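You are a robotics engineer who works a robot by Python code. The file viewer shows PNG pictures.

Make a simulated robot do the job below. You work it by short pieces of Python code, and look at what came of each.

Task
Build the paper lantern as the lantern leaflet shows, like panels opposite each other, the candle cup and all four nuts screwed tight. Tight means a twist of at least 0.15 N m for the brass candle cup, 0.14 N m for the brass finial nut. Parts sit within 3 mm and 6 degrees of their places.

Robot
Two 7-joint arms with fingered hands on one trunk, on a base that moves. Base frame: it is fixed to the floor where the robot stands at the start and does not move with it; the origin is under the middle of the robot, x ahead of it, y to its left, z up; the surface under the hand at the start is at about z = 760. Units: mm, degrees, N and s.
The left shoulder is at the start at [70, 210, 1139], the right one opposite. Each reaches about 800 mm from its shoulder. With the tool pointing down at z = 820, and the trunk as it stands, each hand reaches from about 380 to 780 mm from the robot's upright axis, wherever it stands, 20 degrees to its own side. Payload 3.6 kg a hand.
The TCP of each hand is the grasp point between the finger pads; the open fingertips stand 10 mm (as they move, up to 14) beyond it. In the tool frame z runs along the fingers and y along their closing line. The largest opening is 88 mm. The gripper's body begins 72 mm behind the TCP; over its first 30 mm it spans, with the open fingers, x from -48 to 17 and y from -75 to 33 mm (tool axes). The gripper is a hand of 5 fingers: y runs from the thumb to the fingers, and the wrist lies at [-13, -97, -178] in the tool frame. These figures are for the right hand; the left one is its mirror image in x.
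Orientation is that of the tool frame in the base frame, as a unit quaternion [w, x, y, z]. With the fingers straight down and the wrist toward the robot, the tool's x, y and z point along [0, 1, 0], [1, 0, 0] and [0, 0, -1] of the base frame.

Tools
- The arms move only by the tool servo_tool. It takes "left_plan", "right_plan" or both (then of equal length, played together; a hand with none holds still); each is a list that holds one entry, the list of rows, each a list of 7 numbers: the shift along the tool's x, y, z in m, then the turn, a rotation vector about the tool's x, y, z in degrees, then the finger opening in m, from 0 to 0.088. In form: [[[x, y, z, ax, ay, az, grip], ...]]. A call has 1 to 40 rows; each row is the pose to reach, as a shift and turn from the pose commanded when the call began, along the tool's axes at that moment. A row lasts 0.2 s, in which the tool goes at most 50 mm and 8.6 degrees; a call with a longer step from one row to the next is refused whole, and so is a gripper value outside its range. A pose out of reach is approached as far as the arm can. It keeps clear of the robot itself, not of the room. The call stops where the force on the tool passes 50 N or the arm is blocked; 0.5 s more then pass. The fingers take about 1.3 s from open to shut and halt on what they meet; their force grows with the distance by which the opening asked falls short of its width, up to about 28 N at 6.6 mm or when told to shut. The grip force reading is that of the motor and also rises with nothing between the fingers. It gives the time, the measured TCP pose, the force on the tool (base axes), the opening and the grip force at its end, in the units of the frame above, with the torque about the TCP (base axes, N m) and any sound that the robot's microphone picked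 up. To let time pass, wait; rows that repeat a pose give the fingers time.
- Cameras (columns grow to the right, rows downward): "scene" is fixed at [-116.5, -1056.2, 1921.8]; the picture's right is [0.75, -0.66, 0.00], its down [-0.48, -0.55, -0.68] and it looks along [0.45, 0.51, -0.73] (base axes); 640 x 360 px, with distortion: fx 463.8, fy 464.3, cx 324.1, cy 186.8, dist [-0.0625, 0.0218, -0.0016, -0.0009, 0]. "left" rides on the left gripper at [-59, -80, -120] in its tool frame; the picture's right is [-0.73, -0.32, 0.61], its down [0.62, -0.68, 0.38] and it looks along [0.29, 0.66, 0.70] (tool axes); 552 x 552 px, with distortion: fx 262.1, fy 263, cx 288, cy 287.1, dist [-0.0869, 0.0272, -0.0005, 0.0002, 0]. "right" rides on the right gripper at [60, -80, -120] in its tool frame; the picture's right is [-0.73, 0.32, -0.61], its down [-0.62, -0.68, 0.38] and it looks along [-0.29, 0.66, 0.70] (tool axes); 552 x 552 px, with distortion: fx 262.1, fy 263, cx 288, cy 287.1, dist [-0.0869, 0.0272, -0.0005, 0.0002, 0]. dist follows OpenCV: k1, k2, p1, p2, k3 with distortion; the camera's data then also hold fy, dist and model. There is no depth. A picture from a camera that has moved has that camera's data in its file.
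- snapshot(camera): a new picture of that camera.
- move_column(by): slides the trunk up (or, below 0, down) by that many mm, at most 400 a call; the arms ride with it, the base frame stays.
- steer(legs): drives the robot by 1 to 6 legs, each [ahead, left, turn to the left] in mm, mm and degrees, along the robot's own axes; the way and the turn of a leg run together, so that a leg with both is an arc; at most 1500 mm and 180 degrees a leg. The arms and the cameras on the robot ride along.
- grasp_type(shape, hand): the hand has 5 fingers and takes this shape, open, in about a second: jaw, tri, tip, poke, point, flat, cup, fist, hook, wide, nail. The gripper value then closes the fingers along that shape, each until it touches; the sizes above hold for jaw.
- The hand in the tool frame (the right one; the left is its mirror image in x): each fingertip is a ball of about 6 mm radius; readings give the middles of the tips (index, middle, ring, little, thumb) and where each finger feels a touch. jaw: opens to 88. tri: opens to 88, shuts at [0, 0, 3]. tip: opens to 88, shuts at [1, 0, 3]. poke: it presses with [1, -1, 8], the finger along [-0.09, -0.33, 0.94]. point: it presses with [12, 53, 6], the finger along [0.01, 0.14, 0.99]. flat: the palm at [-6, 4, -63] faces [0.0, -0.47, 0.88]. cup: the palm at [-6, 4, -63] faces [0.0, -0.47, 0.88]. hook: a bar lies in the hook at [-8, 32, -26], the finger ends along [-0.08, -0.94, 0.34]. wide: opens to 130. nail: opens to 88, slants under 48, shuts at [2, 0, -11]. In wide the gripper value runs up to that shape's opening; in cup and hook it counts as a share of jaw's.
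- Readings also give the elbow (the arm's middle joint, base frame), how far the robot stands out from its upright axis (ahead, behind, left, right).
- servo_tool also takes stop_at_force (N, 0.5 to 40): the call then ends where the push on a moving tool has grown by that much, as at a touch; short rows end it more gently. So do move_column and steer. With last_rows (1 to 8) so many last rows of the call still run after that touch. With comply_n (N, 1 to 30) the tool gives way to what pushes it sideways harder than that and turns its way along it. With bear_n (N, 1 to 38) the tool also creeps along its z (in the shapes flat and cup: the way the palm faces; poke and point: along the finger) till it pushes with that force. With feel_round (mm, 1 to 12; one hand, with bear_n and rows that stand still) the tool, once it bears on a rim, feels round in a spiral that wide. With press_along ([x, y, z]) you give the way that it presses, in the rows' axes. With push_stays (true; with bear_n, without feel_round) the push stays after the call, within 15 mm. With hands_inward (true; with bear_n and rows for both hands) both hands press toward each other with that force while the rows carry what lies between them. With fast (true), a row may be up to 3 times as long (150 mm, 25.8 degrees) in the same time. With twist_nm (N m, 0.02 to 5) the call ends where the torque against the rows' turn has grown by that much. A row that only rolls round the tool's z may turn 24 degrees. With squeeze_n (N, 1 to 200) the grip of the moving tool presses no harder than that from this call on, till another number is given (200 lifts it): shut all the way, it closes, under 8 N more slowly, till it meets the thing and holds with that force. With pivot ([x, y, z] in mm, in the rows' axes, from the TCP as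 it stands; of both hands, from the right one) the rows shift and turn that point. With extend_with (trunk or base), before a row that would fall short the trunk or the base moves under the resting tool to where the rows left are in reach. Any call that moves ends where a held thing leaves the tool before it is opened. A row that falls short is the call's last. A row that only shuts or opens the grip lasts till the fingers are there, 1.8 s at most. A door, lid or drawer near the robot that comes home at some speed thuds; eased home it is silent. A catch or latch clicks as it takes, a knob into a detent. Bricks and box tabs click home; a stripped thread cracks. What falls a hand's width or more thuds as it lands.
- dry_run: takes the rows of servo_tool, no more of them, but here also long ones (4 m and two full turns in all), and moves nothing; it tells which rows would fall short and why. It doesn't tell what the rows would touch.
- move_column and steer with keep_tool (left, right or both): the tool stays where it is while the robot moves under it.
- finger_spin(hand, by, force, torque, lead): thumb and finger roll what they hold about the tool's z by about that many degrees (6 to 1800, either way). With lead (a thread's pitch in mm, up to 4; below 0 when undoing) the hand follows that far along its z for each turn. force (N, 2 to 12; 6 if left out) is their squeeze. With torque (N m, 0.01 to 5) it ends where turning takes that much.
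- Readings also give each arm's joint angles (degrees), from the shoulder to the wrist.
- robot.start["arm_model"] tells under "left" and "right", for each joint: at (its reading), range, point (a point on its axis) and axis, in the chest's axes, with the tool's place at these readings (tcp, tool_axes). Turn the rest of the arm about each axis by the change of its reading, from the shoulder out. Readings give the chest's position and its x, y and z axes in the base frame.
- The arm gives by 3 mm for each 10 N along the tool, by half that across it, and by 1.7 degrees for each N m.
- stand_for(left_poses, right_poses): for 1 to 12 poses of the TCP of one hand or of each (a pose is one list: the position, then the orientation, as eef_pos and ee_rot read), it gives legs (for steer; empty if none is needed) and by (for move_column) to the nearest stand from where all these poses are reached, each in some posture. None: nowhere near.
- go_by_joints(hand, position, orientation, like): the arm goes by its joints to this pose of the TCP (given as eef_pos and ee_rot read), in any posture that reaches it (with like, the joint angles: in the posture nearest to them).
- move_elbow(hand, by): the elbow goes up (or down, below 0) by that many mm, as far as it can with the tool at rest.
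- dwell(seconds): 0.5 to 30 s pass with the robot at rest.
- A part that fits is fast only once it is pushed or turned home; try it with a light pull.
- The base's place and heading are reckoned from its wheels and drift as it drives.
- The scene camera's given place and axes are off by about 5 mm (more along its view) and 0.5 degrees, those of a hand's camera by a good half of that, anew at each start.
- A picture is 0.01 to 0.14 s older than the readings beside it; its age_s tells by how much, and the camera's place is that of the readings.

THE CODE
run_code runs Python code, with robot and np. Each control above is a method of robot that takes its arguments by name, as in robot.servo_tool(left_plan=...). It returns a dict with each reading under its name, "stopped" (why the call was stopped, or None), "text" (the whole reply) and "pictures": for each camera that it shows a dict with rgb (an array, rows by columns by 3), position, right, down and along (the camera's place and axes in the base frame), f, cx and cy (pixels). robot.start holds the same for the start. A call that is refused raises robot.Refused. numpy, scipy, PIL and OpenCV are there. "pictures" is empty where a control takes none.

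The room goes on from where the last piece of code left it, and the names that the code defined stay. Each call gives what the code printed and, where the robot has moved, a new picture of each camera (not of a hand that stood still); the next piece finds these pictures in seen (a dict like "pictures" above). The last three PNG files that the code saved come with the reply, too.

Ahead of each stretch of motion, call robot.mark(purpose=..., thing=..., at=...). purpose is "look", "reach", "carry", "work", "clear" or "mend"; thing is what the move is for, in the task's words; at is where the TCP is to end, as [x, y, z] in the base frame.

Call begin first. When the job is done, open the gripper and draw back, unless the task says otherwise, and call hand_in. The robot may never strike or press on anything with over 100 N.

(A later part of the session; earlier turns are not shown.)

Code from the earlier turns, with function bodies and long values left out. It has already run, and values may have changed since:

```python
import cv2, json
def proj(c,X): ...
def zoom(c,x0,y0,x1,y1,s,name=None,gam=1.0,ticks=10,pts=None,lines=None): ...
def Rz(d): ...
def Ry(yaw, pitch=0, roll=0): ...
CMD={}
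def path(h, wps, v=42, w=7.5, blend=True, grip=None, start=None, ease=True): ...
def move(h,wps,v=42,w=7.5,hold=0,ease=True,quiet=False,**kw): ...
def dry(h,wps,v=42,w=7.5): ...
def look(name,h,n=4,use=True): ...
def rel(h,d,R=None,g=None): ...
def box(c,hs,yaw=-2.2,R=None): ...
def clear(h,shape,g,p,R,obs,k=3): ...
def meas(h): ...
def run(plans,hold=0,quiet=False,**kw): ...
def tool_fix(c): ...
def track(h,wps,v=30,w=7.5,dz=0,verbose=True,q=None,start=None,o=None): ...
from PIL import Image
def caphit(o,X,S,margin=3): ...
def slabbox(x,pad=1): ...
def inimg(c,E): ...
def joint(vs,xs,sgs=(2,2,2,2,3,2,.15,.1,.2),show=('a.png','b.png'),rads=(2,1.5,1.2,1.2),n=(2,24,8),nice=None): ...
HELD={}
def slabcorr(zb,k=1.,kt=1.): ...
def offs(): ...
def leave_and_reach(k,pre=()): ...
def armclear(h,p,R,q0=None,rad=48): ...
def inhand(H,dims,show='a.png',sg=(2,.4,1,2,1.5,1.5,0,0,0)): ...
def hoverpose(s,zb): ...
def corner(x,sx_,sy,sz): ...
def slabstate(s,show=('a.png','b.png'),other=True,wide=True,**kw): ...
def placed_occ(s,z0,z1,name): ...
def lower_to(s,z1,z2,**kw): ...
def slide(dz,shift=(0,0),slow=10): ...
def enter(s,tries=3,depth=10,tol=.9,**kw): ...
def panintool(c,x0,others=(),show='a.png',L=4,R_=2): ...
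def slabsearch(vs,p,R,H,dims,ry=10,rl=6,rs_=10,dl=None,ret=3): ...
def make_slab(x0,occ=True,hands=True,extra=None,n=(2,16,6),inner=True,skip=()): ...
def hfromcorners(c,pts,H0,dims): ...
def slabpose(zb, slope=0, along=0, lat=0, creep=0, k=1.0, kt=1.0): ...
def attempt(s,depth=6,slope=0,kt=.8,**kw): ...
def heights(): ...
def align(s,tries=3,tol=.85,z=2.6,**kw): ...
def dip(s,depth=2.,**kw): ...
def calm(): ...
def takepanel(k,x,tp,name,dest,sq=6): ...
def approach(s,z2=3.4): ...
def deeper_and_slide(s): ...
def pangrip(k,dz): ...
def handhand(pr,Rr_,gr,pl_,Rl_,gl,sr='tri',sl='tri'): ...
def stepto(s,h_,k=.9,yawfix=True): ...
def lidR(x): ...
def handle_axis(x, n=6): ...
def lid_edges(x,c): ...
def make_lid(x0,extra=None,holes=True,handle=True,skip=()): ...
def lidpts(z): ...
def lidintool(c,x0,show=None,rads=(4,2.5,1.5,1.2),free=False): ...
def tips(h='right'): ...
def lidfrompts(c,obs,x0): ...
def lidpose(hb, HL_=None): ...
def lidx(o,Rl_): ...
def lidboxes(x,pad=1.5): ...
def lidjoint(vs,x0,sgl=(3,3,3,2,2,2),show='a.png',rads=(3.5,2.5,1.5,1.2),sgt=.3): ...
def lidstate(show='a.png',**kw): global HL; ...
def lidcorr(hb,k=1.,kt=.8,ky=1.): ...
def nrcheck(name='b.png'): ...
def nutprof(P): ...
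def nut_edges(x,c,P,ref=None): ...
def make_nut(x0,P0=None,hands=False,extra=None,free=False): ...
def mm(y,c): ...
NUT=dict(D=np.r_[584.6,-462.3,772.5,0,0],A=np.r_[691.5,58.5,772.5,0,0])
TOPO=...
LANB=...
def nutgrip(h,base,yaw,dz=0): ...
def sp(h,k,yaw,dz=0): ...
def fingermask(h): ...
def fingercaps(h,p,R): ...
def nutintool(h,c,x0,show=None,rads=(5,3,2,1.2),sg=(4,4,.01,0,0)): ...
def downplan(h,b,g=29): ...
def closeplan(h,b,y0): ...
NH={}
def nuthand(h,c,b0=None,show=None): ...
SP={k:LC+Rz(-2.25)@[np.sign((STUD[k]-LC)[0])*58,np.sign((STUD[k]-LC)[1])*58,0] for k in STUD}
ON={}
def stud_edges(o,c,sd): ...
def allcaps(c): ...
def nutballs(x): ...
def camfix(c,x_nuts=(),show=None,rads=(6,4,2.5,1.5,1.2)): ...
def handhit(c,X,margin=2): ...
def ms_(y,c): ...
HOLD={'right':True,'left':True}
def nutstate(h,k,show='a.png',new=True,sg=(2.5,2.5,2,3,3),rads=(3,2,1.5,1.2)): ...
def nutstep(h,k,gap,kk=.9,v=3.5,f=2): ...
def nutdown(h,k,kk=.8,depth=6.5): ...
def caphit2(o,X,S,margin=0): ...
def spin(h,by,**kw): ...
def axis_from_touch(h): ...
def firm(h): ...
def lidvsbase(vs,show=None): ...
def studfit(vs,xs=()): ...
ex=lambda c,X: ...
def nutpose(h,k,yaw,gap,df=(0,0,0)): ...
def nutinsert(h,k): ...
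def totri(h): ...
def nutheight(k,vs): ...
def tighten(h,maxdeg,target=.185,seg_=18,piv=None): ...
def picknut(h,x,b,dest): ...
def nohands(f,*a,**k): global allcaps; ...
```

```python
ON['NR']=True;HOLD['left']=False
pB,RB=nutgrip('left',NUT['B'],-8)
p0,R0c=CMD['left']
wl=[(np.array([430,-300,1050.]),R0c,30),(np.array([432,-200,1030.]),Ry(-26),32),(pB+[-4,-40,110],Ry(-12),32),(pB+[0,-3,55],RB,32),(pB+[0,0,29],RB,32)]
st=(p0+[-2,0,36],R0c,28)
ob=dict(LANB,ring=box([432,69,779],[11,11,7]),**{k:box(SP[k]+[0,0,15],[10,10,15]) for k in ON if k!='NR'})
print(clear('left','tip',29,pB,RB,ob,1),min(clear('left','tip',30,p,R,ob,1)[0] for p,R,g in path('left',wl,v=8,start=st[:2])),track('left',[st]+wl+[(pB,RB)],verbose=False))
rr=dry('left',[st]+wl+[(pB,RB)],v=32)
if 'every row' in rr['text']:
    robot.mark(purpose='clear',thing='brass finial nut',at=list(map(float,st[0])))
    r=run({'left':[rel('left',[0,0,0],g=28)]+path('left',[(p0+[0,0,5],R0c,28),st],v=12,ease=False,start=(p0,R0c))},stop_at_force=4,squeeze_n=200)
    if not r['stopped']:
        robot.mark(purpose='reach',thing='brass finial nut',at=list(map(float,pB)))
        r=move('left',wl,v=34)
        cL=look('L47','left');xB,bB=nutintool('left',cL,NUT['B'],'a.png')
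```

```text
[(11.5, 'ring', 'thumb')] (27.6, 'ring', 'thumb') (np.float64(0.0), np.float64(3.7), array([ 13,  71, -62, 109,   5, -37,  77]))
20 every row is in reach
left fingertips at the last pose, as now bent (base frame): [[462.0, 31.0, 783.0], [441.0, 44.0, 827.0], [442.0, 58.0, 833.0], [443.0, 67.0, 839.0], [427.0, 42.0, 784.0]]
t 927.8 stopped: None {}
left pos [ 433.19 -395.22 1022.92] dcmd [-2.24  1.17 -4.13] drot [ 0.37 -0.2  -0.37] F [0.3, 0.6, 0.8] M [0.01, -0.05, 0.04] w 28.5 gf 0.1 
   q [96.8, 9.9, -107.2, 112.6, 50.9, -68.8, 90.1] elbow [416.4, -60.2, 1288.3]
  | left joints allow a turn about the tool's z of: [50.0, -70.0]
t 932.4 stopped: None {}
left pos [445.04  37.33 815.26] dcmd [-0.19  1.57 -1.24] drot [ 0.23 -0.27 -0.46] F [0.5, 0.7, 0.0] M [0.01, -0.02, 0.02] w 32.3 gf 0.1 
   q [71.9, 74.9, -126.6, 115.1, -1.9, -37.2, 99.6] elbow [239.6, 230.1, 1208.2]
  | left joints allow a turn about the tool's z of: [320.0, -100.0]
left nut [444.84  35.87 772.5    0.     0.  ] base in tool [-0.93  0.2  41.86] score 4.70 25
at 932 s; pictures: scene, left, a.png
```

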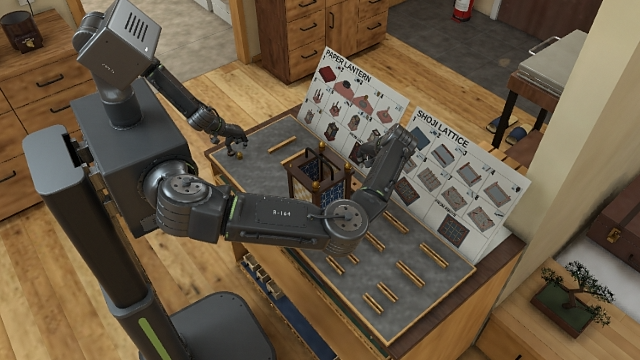

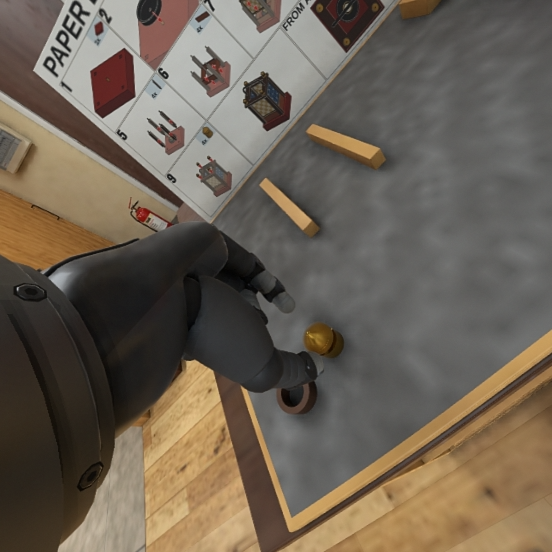

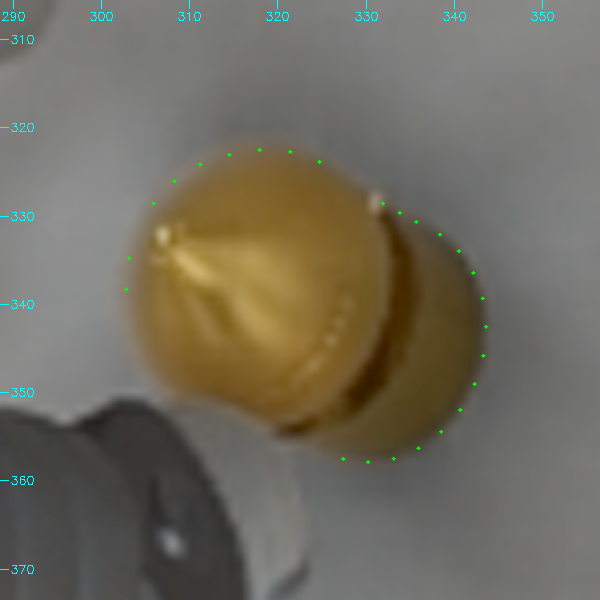

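```python
ok=picknut('left',xB,bB,'NL')
if ok:
    pF,RF=nutpose('left','NL',-32,9,(-1.2,-1.2,1.5));pF=pF+[2.2,-.5,3.5]
    p0,R0c=CMD['left']
    wl=[(p0+[0,-35,90],Ry(-14)),(np.array([436,-160,1015.]),RF),(pF+[-3,28,18],RF),(pF,RF)]
    ob=dict(LANB,**{k:box(SP[k]+[0,0,15],[10,10,15]) for k in ON})
    print(min(clear('left','tip',16,p,R,ob,1)[0] for p,R,g in path('left',wl,v=8)))
    rr=dry('left',wl+[(pF-[0,0,18],RF)],v=32)
    if 'every row' in rr['text']:
        r=move('left',wl,v=30);print(tips('left').tolist())
        e=nutstate('left','NL');studfit(HELD['vs'],[HELD['nx']]);e=nutstate('left','NL',new=False)
```

```text
t 934.1 stopped: None {}
left pos [446.44  38.73 790.96] dcmd [0.6  3.18 1.33] drot [ 0.23 -0.27 -0.46] F [0.3, 0.4, 0.9] M [0.01, -0.03, 0.03] w 29.6 gf 0.0 
   q [67.0, 71.5, -124.9, 110.3, -6.5, -36.1, 104.9] elbow [253.2, 221.7, 1197.8]
  | left joints allow a turn about the tool's z of: [310.0, -100.0]
left nut [445.49  36.29 772.5    0.     0.  ] base in tool [-1.9  -1.42 17.86] score 4.32 21
t 936.0 stopped: None {}
left pos [447.05  37.13 787.56] dcmd [2.12 2.83 0.77] drot [ 0.23 -0.27 -0.46] F [-0.7, 0.2, -0.1] M [-0.02, 0.02, -0.03] w 16.2 gf 5.6 
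   q [66.2, 71.0, -124.6, 109.9, -7.2, -36.3, 105.6] elbow [251.5, 225.1, 1191.0]
  | left_touch: [[0.0, 9.2, 2.4], -, -, -, [0.5, -9.5, 2.3]]
  | left joints allow a turn about the tool's z of: [310.0, -100.0]
t 937.5 stopped: None {}
left pos [445.25  36.73 807.46] dcmd [ 0.32  2.42 -1.33] drot [ 0.23 -0.27 -0.46] F [0.2, -0.2, 0.0] M [-0.02, 0.01, -0.01] w 15.5 gf 5.6 
   q [69.3, 74.1, -124.9, 113.8, -3.1, -37.0, 100.7] elbow [242.7, 227.0, 1204.1]
  | left_touch: [[0.4, 10.8, 2.5], -, -, -, [-0.3, -10.8, 1.7]]
  | left joints allow a turn about the tool's z of: [320.0, -100.0]
left nut [444.98  38.1  793.64   1.96  -1.33] base in tool [-0.14 -0.44 15.28] score 4.98 20
tips [[0.2, 12.6, 3.2], [-0.3, -14.1, 2.1]] mid [-0.05 -0.75  2.65]
(20.8, 'bar', 'f0')
15 every row is in reach
left fingertips at the last pose, as now bent (base frame): [[449.0, -287.0, 984.0], [440.0, -273.0, 1037.0], [446.0, -260.0, 1042.0], [450.0, -252.0, 1046.0], [426.0, -273.0, 985.0]]
t 942.1 stopped: None {}
left pos [ 440.1  -277.51 1005.63] dcmd [-2.79  2.05 -1.39] drot [ 0.37 -0.2  -0.22] F [-1.0, 0.2, -0.9] M [0.02, -0.02, 0.01] w 15.1 gf 6.1 
   q [91.2, 33.7, -106.8, 128.6, 42.5, -68.7, 82.8] elbow [398.9, 63.0, 1255.3]
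  | left_touch: [[0.7, 10.0, 2.8], -, -, -, [-0.3, -9.8, 1.8]]
  | left joints allow a turn about the tool's z of: [50.0, -130.0]
[[0.2, 12.6, 3.2], [6.7, -1.9, -49.5], [-0.3, -14.1, 2.1]]
NL: nut-stud tip [ 0.36  1.48 10.07] tilt [0.85 0.47] in tool [-0.46 -1.08 14.64] stud shift [-0.72 -0.46] n [21, 30] score 4.62 cam [[-1.2, -1.4, 1.5, 0.1, 0.3, 0.2], [-1.3, -0.4, 1.3, -0.1, 0.0, 0.2]]
{'NL': [-0.57, -0.15, 0.39]}
NL: nut-stud tip [ 0.3   1.68 10.09] tilt [1.43 1.02] in tool [-0.41 -1.25 14.61] stud shift [-0.02  0.04] n [21, 30] score 4.61 cam [[-1.2, -1.4, 1.5, 0.1, 0.3, 0.2], [-1.3, -0.4, 1.3, -0.1, 0.0, 0.2]]
at 942 s; pictures: scene, left, a.png
```

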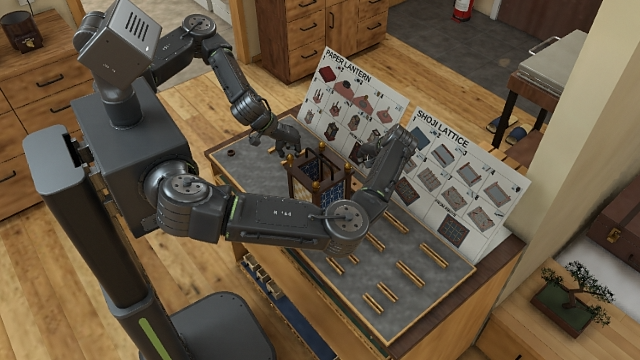

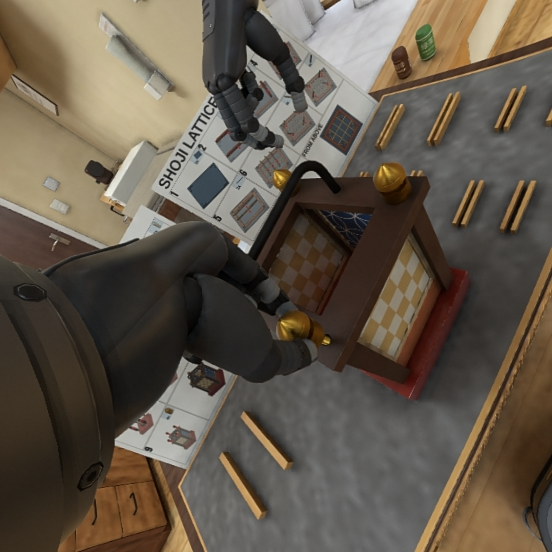

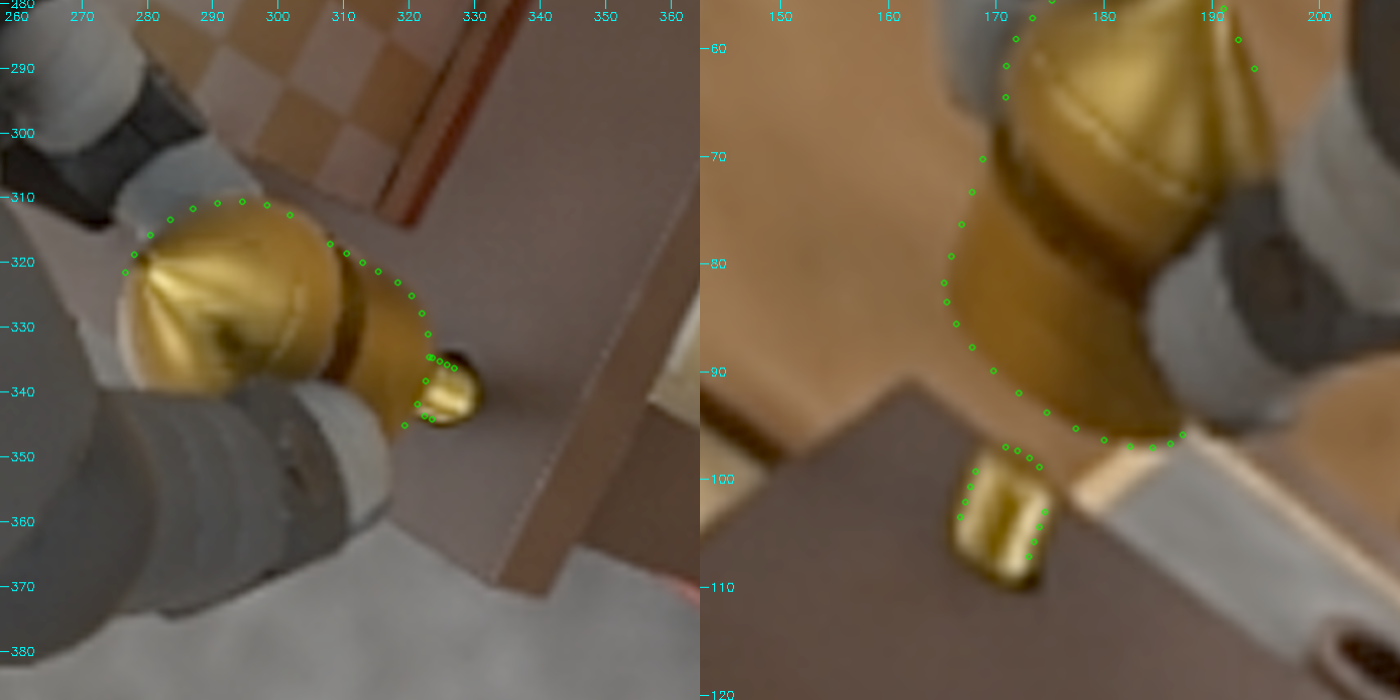

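```python
NH['left']=np.array([-.3,-.3,15.2])
r,e=nutstep('left','NL',2.,kk=.75,v=3)
```

```text
t 943.3 None F  [[0.2, 12.6, 3.2], [-0.3, -14.1, 2.1]] [-3.1  2.2 -1.1]
NL: nut-stud tip [-0.07 -0.44  2.31] tilt [0.23 1.58] in tool [-0.81 -1.13 14.82] stud shift [0. 0.] n [21, 30] score 4.37 cam [[-1.6, -0.7, 2.0, 0.1, 0.3, 0.1], [-1.4, -0.4, 1.3, -0.1, 0.0, 0.2]]
at 943 s; pictures: scene, left, a.png
```

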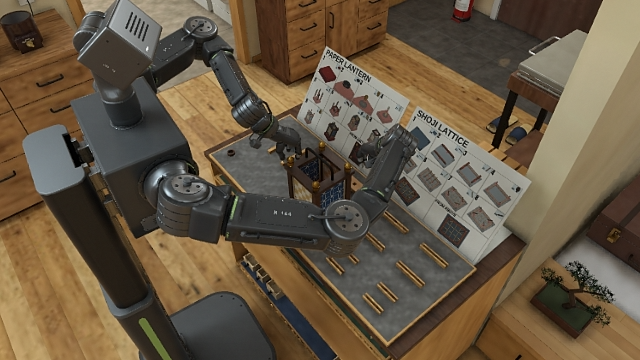

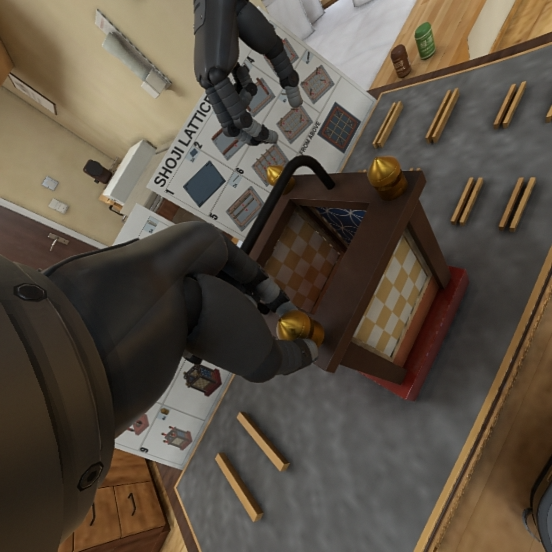

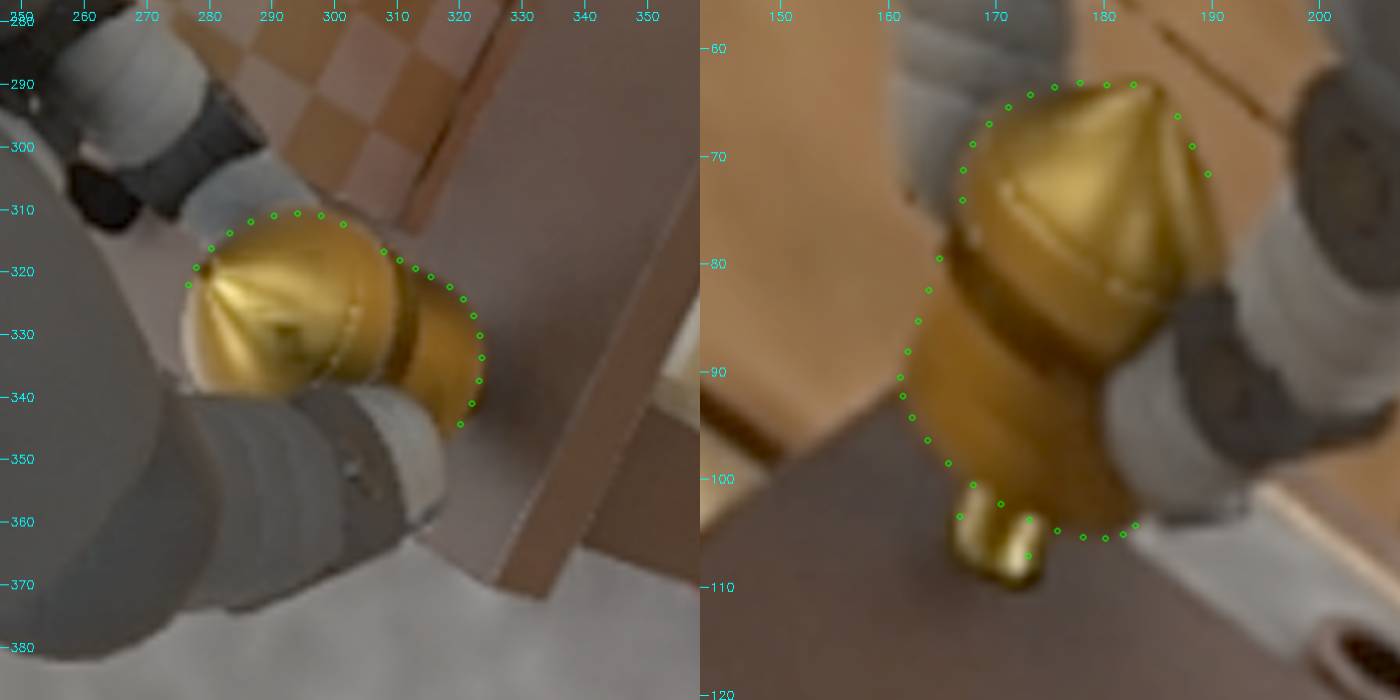

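```python
r,e=nutdown('left','NL',kk=.8,depth=5.5)
if e[2]<-2.8:
    robot.mark(purpose='work',thing='brass finial nut',at=list(map(float,meas('left')[0]-[0,0,4])))
    r=spin('left',1300,force=6,torque=0.055)
    if not r['stopped']: r=spin('left',500,force=7,torque=0.055)
    e=nutstate('left','NL')
```

```text
t 944.8 stopped: stopped in row 5 (left hand): the force on the tool changed by as much as was asked; the commanded pose now lies on the row's line, as far along as the tool got {}
left pos [ 441.51 -281.    994.83] dcmd [-1.21 -0.53  0.  ] drot [ 0.47 -0.14 -0.22] F [-0.3, -0.5, 1.4] M [0.03, 0.05, -0.01] w 15.2 gf 6.1 
   q [89.4, 32.9, -107.4, 127.4, 40.4, -68.3, 83.3] elbow [399.0, 61.7, 1246.6]
  | left_touch: [[-0.4, 10.0, 2.3], -, -, -, [0.8, -10.1, 3.5]]
  | left joints allow a turn about the tool's z of: [50.0, -130.0]
  | stopped in row 5 (left hand): the force on the tool changed by as much as was asked; the commanded pose now lies on the row's line, as far along as the tool got
[[0.2, 12.6, 3.2], [-0.3, -14.1, 2.1]]
NL: nut-stud tip [ 0.46 -1.33 -0.09] tilt [3.62 1.  ] in tool [-0.43 -1.51 14.43] stud shift [0. 0.] n [21, 30] score 4.12 cam [[-0.6, 0.4, 2.1, -0.0, 0.3, 0.2], [-1.2, -0.3, 1.3, -0.1, 0.0, 0.1]]
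at 945 s; pictures: scene, a.png
```

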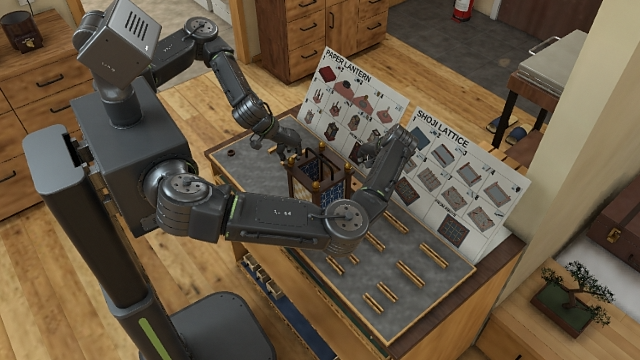

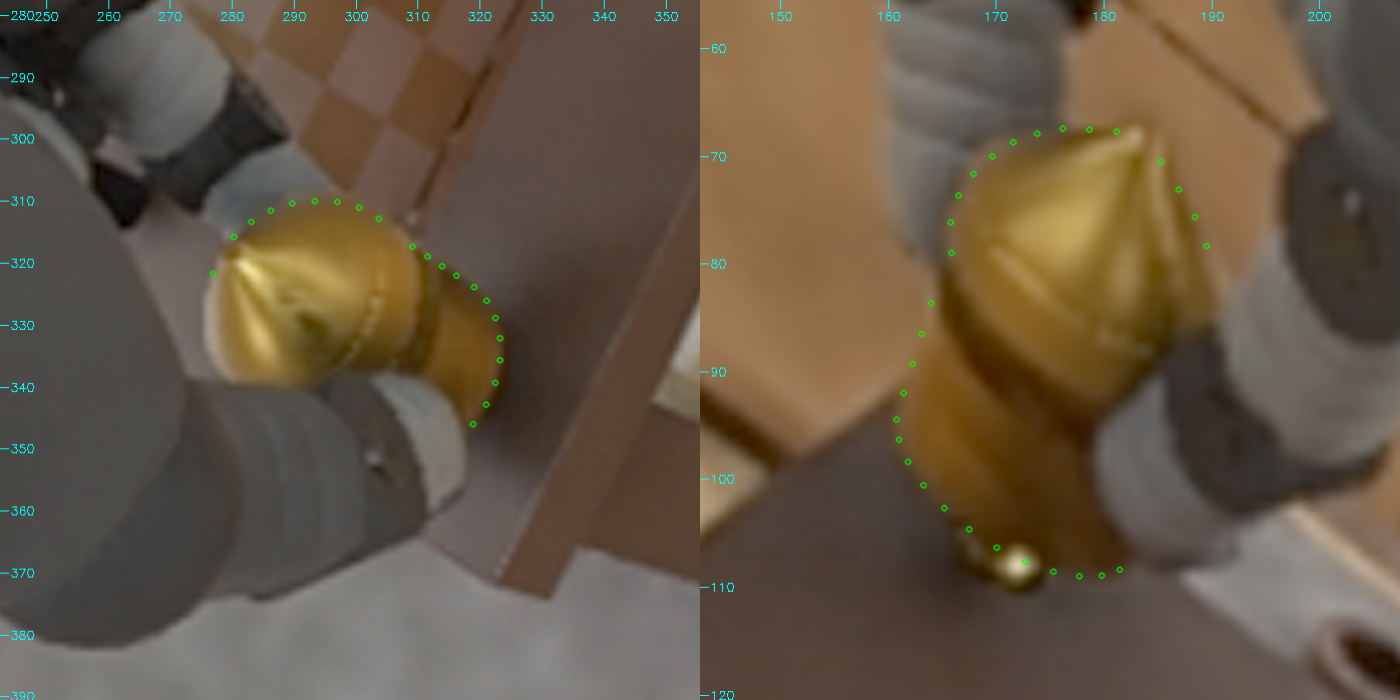

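```python
r=move('left',[rel('left',[0,.1,.7]),rel('left',[-.3,1.1,.9])],v=1,ease=False,quiet=True);print(meas('left')[0]-CMD['left'][0])
e=nutstate('left','NL')
if np.linalg.norm(e[:2])<1.0:
    r,e=nutdown('left','NL',kk=.9,depth=5.5)
```

```text
[-2.22  1.26 -1.  ]
NL: nut-stud tip [-0.02  0.68 -0.26] tilt [2.58 1.1 ] in tool [-0.44 -1.36 14.85] stud shift [0. 0.] n [21, 31] score 4.18 cam [[-1.9, 0.1, 2.6, -0.1, 0.2, 0.2], [-1.4, -0.3, 1.4, -0.1, 0.0, 0.2]]
t 946.6 stopped: None {}
left pos [ 441.5  -277.5   990.63] dcmd [-0.94  2.48  0.14] drot [ 0.43 -0.3  -0.22] F [0.1, -0.9, 1.5] M [0.0, -0.06, 0.0] w 15.0 gf 5.7 
   q [88.8, 33.3, -107.7, 127.6, 39.4, -68.2, 83.4] elbow [399.0, 62.2, 1247.5]
  | left_touch: [[-0.4, 8.6, 3.6], -, -, -, [-0.6, -10.9, 1.5]]
  | left joints allow a turn about the tool's z of: [50.0, -130.0]
[[0.1, 11.7, 2.9], [-0.3, -14.1, 2.1]]
NL: nut-stud tip [ 0.04 -0.62 -3.65] tilt [0.32 0.19] in tool [-1.22 -0.87 14.28] stud shift [0. 0.] n [21, 31] score 4.05 cam [[-2.0, 0.5, 2.2, 0.0, 0.2, 0.1], [-1.3, -0.3, 1.3, -0.1, 0.0, 0.1]]
at 947 s; pictures: scene, left, a.png
```

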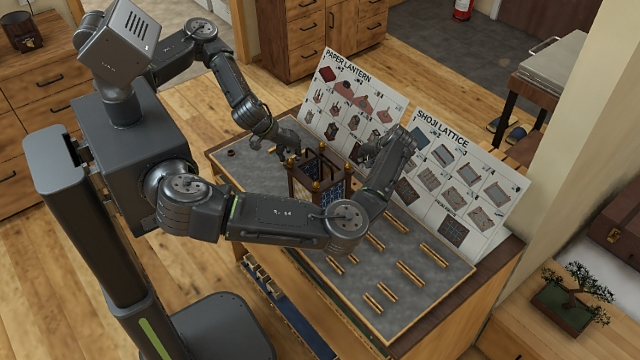

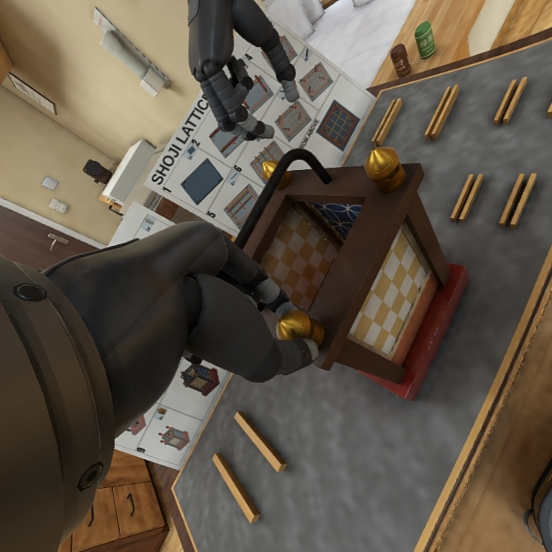

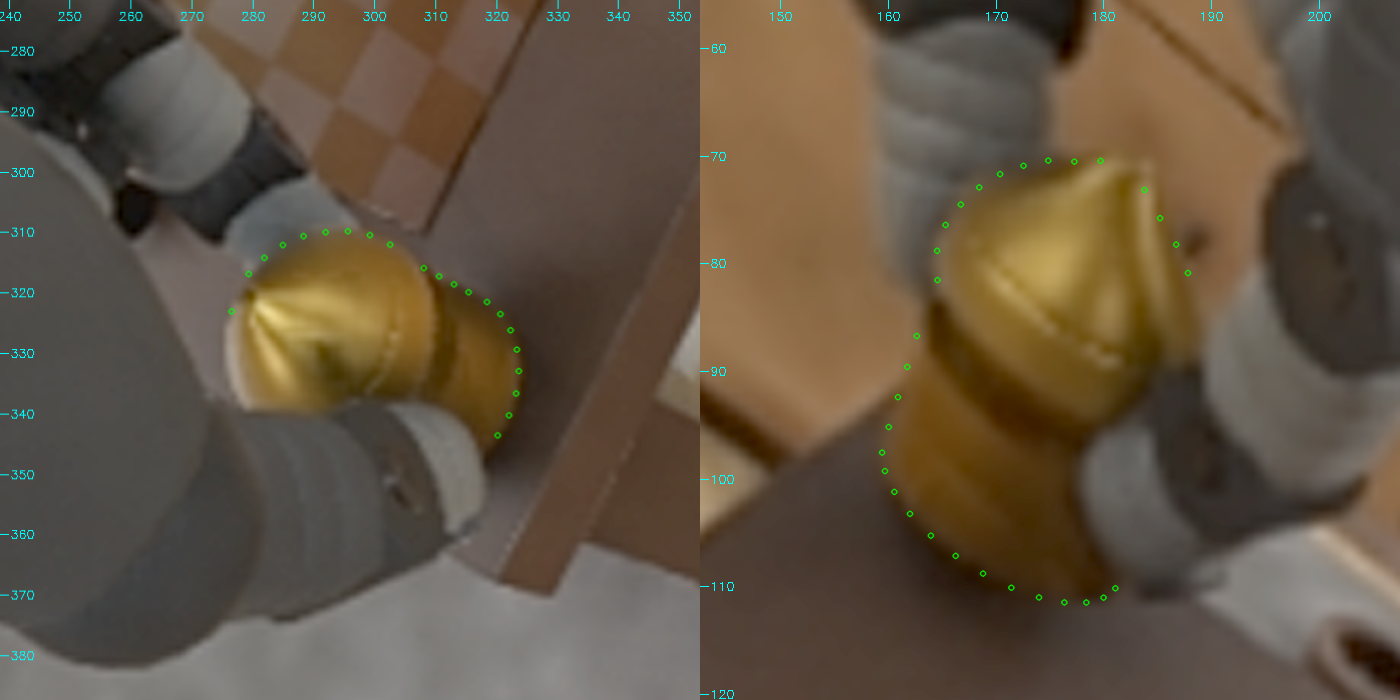

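```python
robot.mark(purpose='work',thing='brass finial nut',at=list(map(float,meas('left')[0]-[0,0,4])))
r=spin('left',1300,force=6,torque=0.055)
if not r['stopped']: r=spin('left',500,force=7,torque=0.055)
e=nutstate('left','NL')
```

```text
['fingers rolled: 1056.0', 'strokes: 30']
t 1005.9 stopped: None {}
left pos [ 441.81 -279.9   986.93] dcmd [-0.63  0.08  0.14] drot [ 0.37 -0.2  -0.22] F [0.3, 0.0, 0.1] M [-0.01, -0.01, 0.0] w 20.0 gf 0.1 
   q [88.3, 33.3, -107.9, 127.3, 38.9, -68.0, 83.4] elbow [397.4, 59.6, 1243.7]
  | fingers rolled: 1056.0
  | strokes: 30
[[-7.1, 14.3, 4.3], [6.3, -15.9, 3.2]]
['fingers rolled: 150.0', 'strokes: 7', 'stopped: the twist at the wrist rose to the torque asked for']
t 1042.6 stopped: the twist at the wrist rose to the torque asked for {}
left pos [ 440.   -278.9   988.13] dcmd [-2.43  1.08  0.14] drot [ 0.64 -0.44  7.39] F [0.1, 0.0, 0.0] M [0.0, -0.02, -0.01] w 16.7 gf 0.0 
   q [102.9, 24.5, -122.5, 127.4, 41.1, -65.0, 103.7] elbow [409.0, 20.2, 1311.5]
  | left_mean force: [-0.47, -0.19, -0.56]
  | right_mean force: [-0.07, -0.03, -0.2]
  | fingers rolled: 150.0
  | strokes: 7
  | stopped: the twist at the wrist rose to the torque asked for
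[[-0.2, 15.6, 3.2], [-2.7, -16.2, 2.7]]
NL: nut-stud tip [-0.01 -0.64 -7.8 ] tilt [-1.24 -0.28] in tool [-1.38 -0.71 15.69] stud shift [0. 0.] n [20, 33] score 3.66 cam [[-1.1, -0.6, 2.1, -0.0, 0.2, 0.1], [-1.3, -0.3, 1.3, -0.1, 0.0, 0.1]]
at 1043 s; pictures: scene, left, a.png
```

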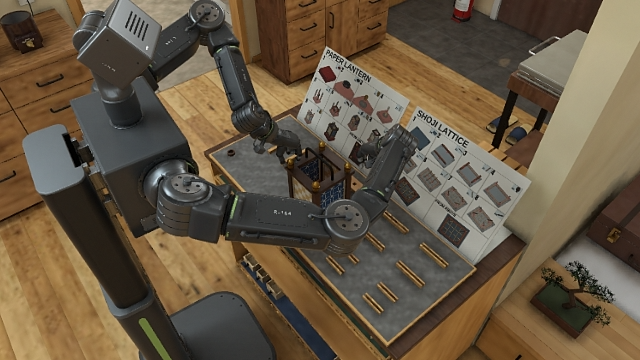

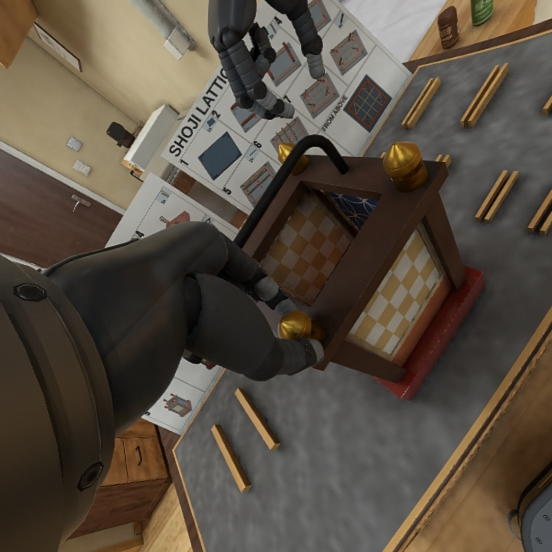

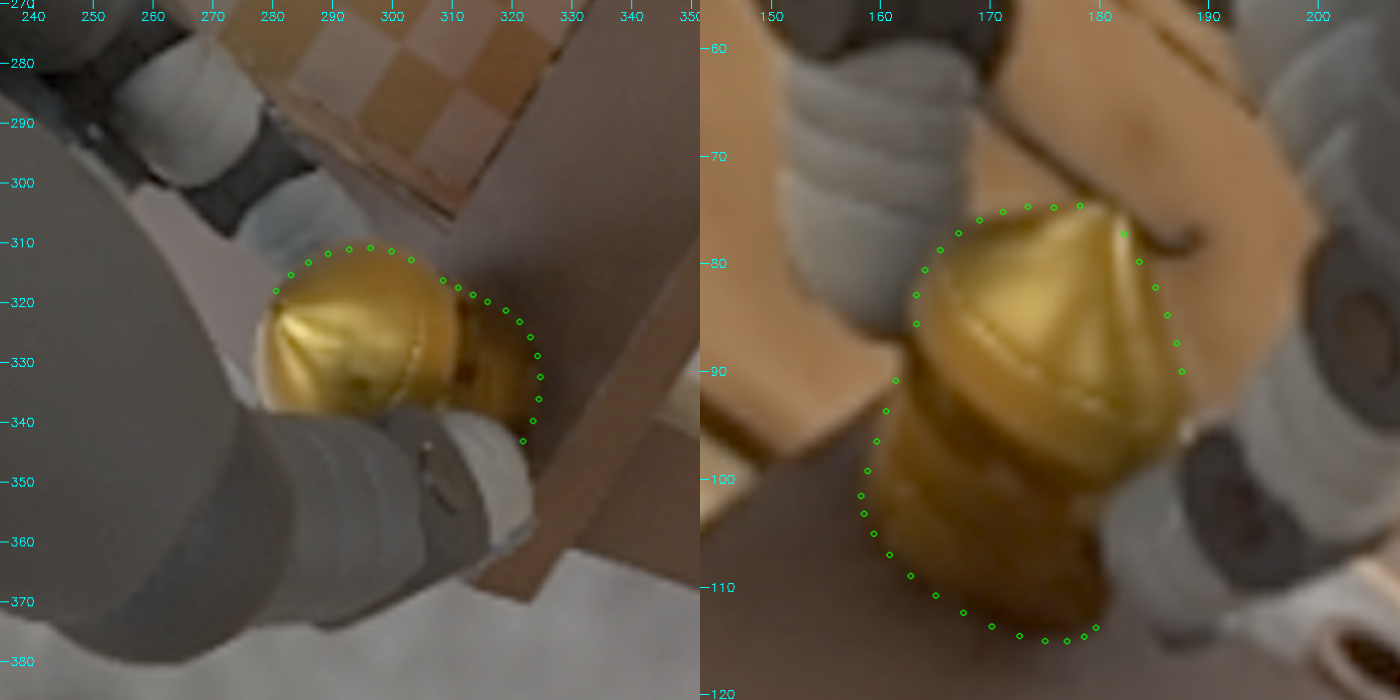

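```python
ON['NL']=True;HOLD['left']=False
m_,Rm=meas('left');CMD['left']=(CMD['left'][0],Rz(7.6)@CMD['left'][1])
for k in('NR','NL','FL'):
    o=dict(TOPO,**{j:box(SP[j]+[0,0,15],[10,10,15]) for j in SP if j!=k});print(k)
    for yaw in (-10,5,20,35,50,65,80,95,105,115,125,135,145):
        p=SP[k]+[0,0,16];R=Ry(yaw)
        e,mg,q=track('right',[(p+[0,0,70],R),(p,R)],verbose=False)
        print('  ',yaw,clear('right','tri',28,p,R,o,1),clear('right','tri',12,p,R,o,1),e,mg,q)
```

```text
NR
   -10 [(6.5, 'legR', 'f0')] [(10.5, 'legR', 'f0')] 0.0 5.0 [  97   36 -119  130   40  -76  109]
   5 [(6.6, 'legR', 'f1')] [(10.5, 'legR', 'f1')] 0.0 10.4 [  86   45 -107  130   37  -71   86]
   20 [(7.1, 'legR', 'f1')] [(10.8, 'legR', 'f1')] 0.0 11.8 [ 76  51 -95 129  40 -63  62]
   35 [(10.3, 'bar', 'f1')] [(13.5, 'bar', 'f1')] 0.0 14.8 [ 70  53 -87 126  50 -55  38]
   50 [(6.5, 'legR', 'f3')] [(6.5, 'legR', 'f3')] 0.0 17.4 [ 68  54 -83 122  65 -51  13]
   65 [(4.6, 'legR', 'f3')] [(4.6, 'legR', 'f3')] 0.0 16.8 [ 68  53 -82 117  81 -51 -12]
   80 [(5.7, 'bar', 'f3')] [(5.7, 'bar', 'f3')] 0.0 16.1 [ 70  50 -83 111  95 -54 -35]
   95 [(9.6, 'bar', 'f3')] [(9.6, 'bar', 'f3')] 0.0 15.5 [ 73  47 -86 104 106 -60 -54]
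   105 [(13.7, 'bar', 'f3')] [(13.7, 'bar', 'f3')] 0.0 13.2 [ 77  44 -90 100 112 -64 -66]
   115 [(15.6, 'bar', 'f3')] [(15.6, 'bar', 'f3')] 0.0 9.1 [ 80  41 -94  96 118 -69 -77]
   125 [(17.6, 'bar', 'f3')] [(17.6, 'bar', 'f3')] 0.0 5.4 [ 83  38 -98  92 122 -73 -87]
   135 [(20.5, 'legR', 'thumb')] [(20.5, 'legR', 'thumb')] 0.0 1.4 [  87   34 -103   89  126  -76  -97]
   145 [(15.7, 'legR', 'thumb')] [(15.7, 'legR', 'thumb')] 0.0 0.1 [  90   30 -108   86  129  -80 -106]
NL
   -10 [(6.5, 'legL', 'f0')] [(10.5, 'legL', 'f0')] 0.0 7.4 [ 105    8 -123  119   53  -74  125]
   5 [(6.5, 'legL', 'f1')] [(10.5, 'legL', 'f1')] 0.0 9.9 [  98   17 -117  121   44  -71  107]
   20 [(7.2, 'legL', 'f1')] [(10.8, 'legL', 'f1')] 0.0 14.6 [  89   25 -108  122   40  -66   84]
   35 [(9.1, 'bar', 'f3')] [(9.1, 'bar', 'f3')] 0.0 17.4 [ 80  31 -99 121  44 -60  60]
   50 [(5.5, 'bar', 'f3')] [(5.5, 'bar', 'f3')] 0.0 17.0 [ 75  33 -92 118  54 -54  35]
   65 [(4.5, 'legL', 'f3')] [(4.5, 'legL', 'f3')] 0.0 16.6 [ 73  34 -89 113  68 -51   9]
   80 [(7.0, 'legL', 'f3')] [(7.0, 'legL', 'f3')] 0.0 16.2 [ 73  32 -87 107  84 -52 -16]
   95 [(13.9, 'legL', 'f3')] [(13.9, 'legL', 'f3')] 0.0 15.8 [ 74  30 -88 101  97 -56 -38]
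   105 [(16.3, 'legL', 'f3')] [(16.3, 'legL', 'f3')] 0.0 15.5 [ 76  27 -89  96 105 -60 -52]
   115 [(18.8, 'legL', 'f3')] [(18.8, 'legL', 'f3')] 0.0 14.0 [ 78  24 -92  92 112 -64 -64]
   125 [(18.8, 'bar', 'thumb')] [(18.8, 'bar', 'thumb')] 0.0 9.7 [ 81  21 -95  87 118 -69 -75]
   135 [(14.8, 'bar', 'thumb')] [(14.8, 'bar', 'thumb')] 0.0 5.1 [ 83  18 -98  83 123 -73 -86]
   145 [(11.4, 'bar', 'thumb')] [(11.4, 'bar', 'thumb')] 0.0 0.7 [  86   14 -102   79  127  -77  -96]
FL
   -10 [(8.7, 'legL', 'thumb')] [(8.7, 'legL', 'thumb')] 0.0 11.8 [  94   11 -112   94   53  -69   99]
   5 [(8.5, 'bar', 'thumb')] [(8.5, 'bar', 'thumb')] 0.0 16.4 [  87   17 -104   96   48  -64   81]
   20 [(8.9, 'bar', 'thumb')] [(8.9, 'bar', 'thumb')] 0.0 17.4 [ 81  21 -96  96  49 -59  59]
   35 [(12.9, 'bar', 'thumb')] [(12.9, 'bar', 'thumb')] 0.0 17.5 [ 77  23 -90  93  57 -54  35]
   50 [(18.6, 'bar', 'thumb')] [(18.6, 'bar', 'thumb')] 0.0 16.9 [ 74  24 -86  89  70 -51   9]
   65 [(25.8, 'bar', 'thumb')] [(25.8, 'bar', 'thumb')] 0.0 16.4 [ 73  22 -83  83  85 -52 -17]
   80 [(33.9, 'bar', 'thumb')] [(33.9, 'bar', 'thumb')] 0.0 15.8 [ 74  19 -83  75  98 -58 -40]
   95 [(39.5, 'legL', 'f0')] [(38.7, 'legL', 'f0')] 0.0 13.0 [ 76  15 -84  65 109 -65 -61]
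   105 [(35.3, 'legL', 'f0')] [(34.5, 'legL', 'f0')] 0.0 7.2 [ 78  11 -87  57 115 -71 -74]
   115 [(29.3, 'legL', 'f0')] [(28.7, 'legL', 'f0')] 0.0 0.8 [ 80   7 -90  49 121 -78 -87]
   125 [(22.7, 'legL', 'f0')] [(22.9, 'legL', 'f0')] 0.0 0.0 [  87    0 -110   39  141  -81 -103]
   135 [(16.4, 'legL', 'f0')] [(17.6, 'legL', 'f0')] 12.5 0.0 [  93   -6 -134   37  164  -81 -118]
   145 [(11.0, 'legL', 'f0')] [(13.4, 'legL', 'f0')] 25.7 0.0 [  95   -7 -136   40  164  -81 -125]
at 1043 s; pictures: none, as the robot has not moved
```

```python
p0,R0c=CMD['left'];pW,RW=np.array([452,-128,1005.]),Ry(-60)
st=(p0+[-2,2,36],R0c,28)
wl=[(np.array([442,-215,1030.]),Ry(-38),28),(pW,RW,28)]
def rpose(k,yaw,dz=0): return SP[k]+[-.6,-.6,2+15.5+dz],Ry(yaw)
pH,RH=rpose('NR',122,26)
wr=[(np.array([505,-468,1030.]),Ry(100),32),(pH+[4,-22,18],RH,32),(pH,RH,32)]
ob=dict(LANB,**{k:box(SP[k]+[0,0,15],[10,10,15]) for k in ON})
PR=path('right',wr,v=16,w=5.5);PL=path('left',wl,v=18,w=5,start=st[:2])
print(min(clear('right','tri',32,p,R,ob,1)[0] for p,R,g in path('right',wr,v=5,w=2)),min(clear('left','tip',28,p,R,ob,1)[0] for p,R,g in path('left',wl,v=5,start=st[:2])))
n=max(len(PR),len(PL));print(min(handhand(*PR[min(i,len(PR)-1)][:2],32,*PL[min(i,len(PL)-1)][:2],28,'tri','tip') for i in range(n)),handhand(*rpose('NL',122),32,pW,RW,28,'tri','tip'),handhand(*rpose('FL',92),32,pW,RW,28,'tri','tip'))
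a=dry('right',wr+[rpose('NR',122),rpose('NR',85)],v=16);b=dry('left',[st]+wl)
if 'every row' in a['text'] and 'every row' in b['text']:
    robot.mark(purpose='clear',thing='brass finial nut',at=list(map(float,pW)))
    r=run({'left':[rel('left',[0,0,0],g=28)]+path('left',[(p0+[0,0,5],R0c,28),st],v=12,ease=False,start=(p0,R0c))},stop_at_force=4,squeeze_n=200)
    if not r['stopped']:
        robot.mark(purpose='reach',thing='brass finial nut',at=list(map(float,rpose('NR',122)[0])))
        r=run({'right':path('right',wr,v=16,w=5.5),'left':path('left',wl,v=18,w=5)})
        cL=look('L48','left');cR=look('R48','right')
```

```text
(6.7, 'NR', 'f0') (15.3, 'NL', 'f0')
(np.float64(141.1), 'f0', 'f0') (np.float64(61.3), 'f3', 'f0') (np.float64(97.5), 'f0', 'f0')
20 every row is in reach
right fingertips at the last pose, as now bent (base frame): [[428.0, -374.0, 988.0], [442.0, -376.0, 988.0], [453.0, -406.0, 1037.0], [462.0, -408.0, 1042.0], [430.0, -420.0, 988.0]]
7 every row is in reach
left fingertips at the last pose, as now bent (base frame): [[455.0, -141.0, 1003.0], [452.0, -123.0, 1056.0], [463.0, -114.0, 1062.0], [471.0, -108.0, 1066.0], [437.0, -115.0, 1004.0]]
t 1045.2 stopped: None {}
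left pos [ 437.59 -276.91 1022.53] dcmd [-2.84  1.07 -1.46] drot [ 0.67 -0.4  -0.21] F [-0.2, -0.1, -0.1] M [0.0, -0.02, 0.01] w 25.5 gf 0.1 
   q [108.3, 26.0, -120.1, 130.2, 47.5, -65.4, 101.8] elbow [399.9, 27.3, 1339.0]
  | left joints allow a turn about the tool's z of: [50.0, -130.0]
t 1048.4 stopped: None {}
right pos [ 435.19 -397.12 1015.42] dcmd [-0.92 -2.45  2.32] drot [ 1.    0.28 -0.28] F [0.6, -0.6, -0.3] M [-0.02, -0.01, -0.04] w 34.2 gf 0.1 
   q [89.4, 40.0, -101.4, 95.5, 127.0, -70.4, -84.7] elbow [278.0, -668.9, 1254.9]
left pos [ 448.62 -125.68 1006.45] dcmd [-3.38  2.32  1.45] drot [ 0.32 -0.28  0.05] F [0.0, 0.9, -0.4] M [0.0, -0.01, -0.05] w 25.5 gf 0.1 
   q [103.4, 68.3, -121.8, 130.1, 70.5, -36.1, 16.0] elbow [282.1, 208.0, 1281.0]
  | left joints allow a turn about the tool's z of: [180.0, -140.0]
  | right joints allow a turn about the tool's z of: [60.0, -60.0]
at 1048 s; pictures: scene, right, left
```

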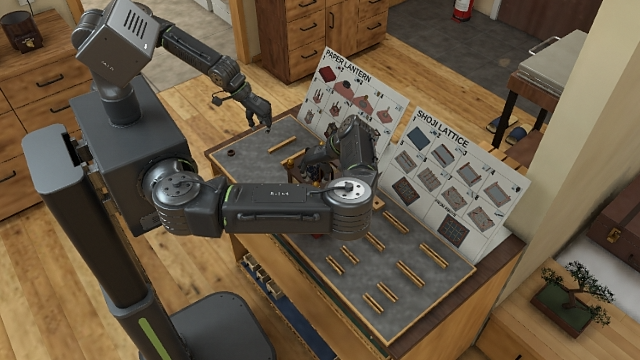

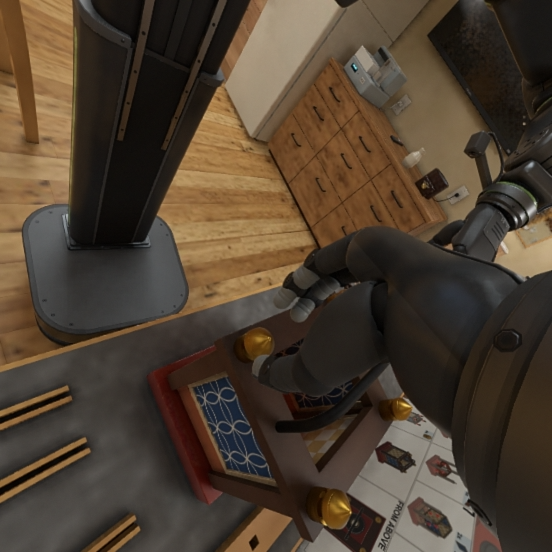

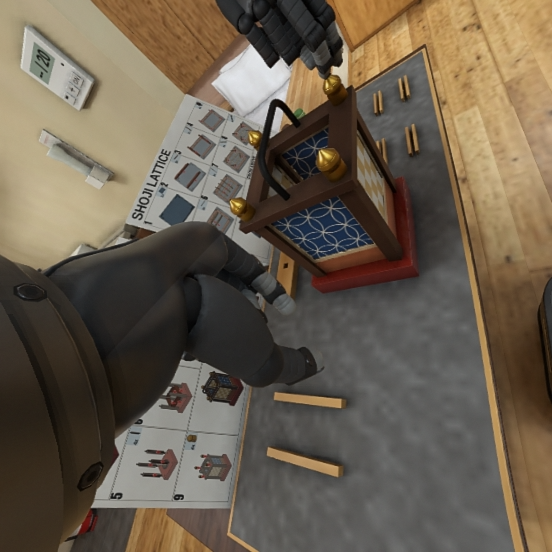

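```python
def handhit(c,X,margin=2): return caphit(c['position'],X,allcaps(c),margin)
NQ={}
def nutaxis(h,k,new=True,show=None,refit=True):
    o='left' if h=='right' else 'right'
    if new: HELD['raw']=[look('tmp'+j[0],j,use=False) for j in (h,o)]
    vs=[camfix(c) for c in HELD['raw']];HELD['vs']=vs
    if refit or k not in NQ: NQ[k]=nutheight(k,vs)
    p,R=tool_fix(vs[0]);b=R.T@(SP[k]+np.r_[NQ[k][:2],0]-p)
    print(k,'nut',NQ[k],'axis in tool',b,'cam',[c['dfix'].round(1).tolist() for c in vs])
    if show:
        ims=[]
        for c in vs:
            x=np.r_[SP[k]+NQ[k][:3],NQ[k][3:]];u=proj(c,(SP[k]+[0,0,18])[None])[0];L=55*262/np.linalg.norm(SP[k]-c['position'])*1.15
            ims.append(cv2.resize(zoom(c,u[0]-L,u[1]-L,u[0]+L,u[1]+L,350/L,None,1.6,pts=proj(c,make_nut(x)(x,c)[:,:3])),(700,700)))
        Image.fromarray(np.hstack(ims)).save(show)
    return b
HELD['raw']=[cR,cL];b=nutaxis('right','NR',new=False,show='a.png')
for k in SP: NQ[k]=nutheight(k,HELD['vs']);print(k,NQ[k])
lidvsbase([cL,cR],show='b.png')
```

```text
NR nut [-0.4  -0.08  0.36 -0.87  0.28] axis in tool [-0.61  0.42 44.39] cam [[0.1, -0.7, 2.7, -0.1, -0.1, 0.2], [-0.5, -0.6, 1.9, -0.0, 0.1, 0.1]]
NL [-2.33  3.62  3.48 -0.02  0.24]
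NR [-0.4  -0.08  0.36 -0.87  0.28]
FL [-0.78 -0.6   0.55 -0.12  0.16]
FR [-0.88 -0.53  0.51 -0.24  0.31]
lid vs base [0.1  0.69 0.14] tilt [-0.03 -0.03] yaw 0.06 tops [-0.8 -0.1 -0.2  0.3 -0.5  0.4 -0.1  0.7] cam [-0.1 -2.   1.3 -0.2 -0.1  0.1 -0.2 -1.2  2.9  0.3  0.2  0.2]
at 1048 s; pictures: a.png, b.png
```

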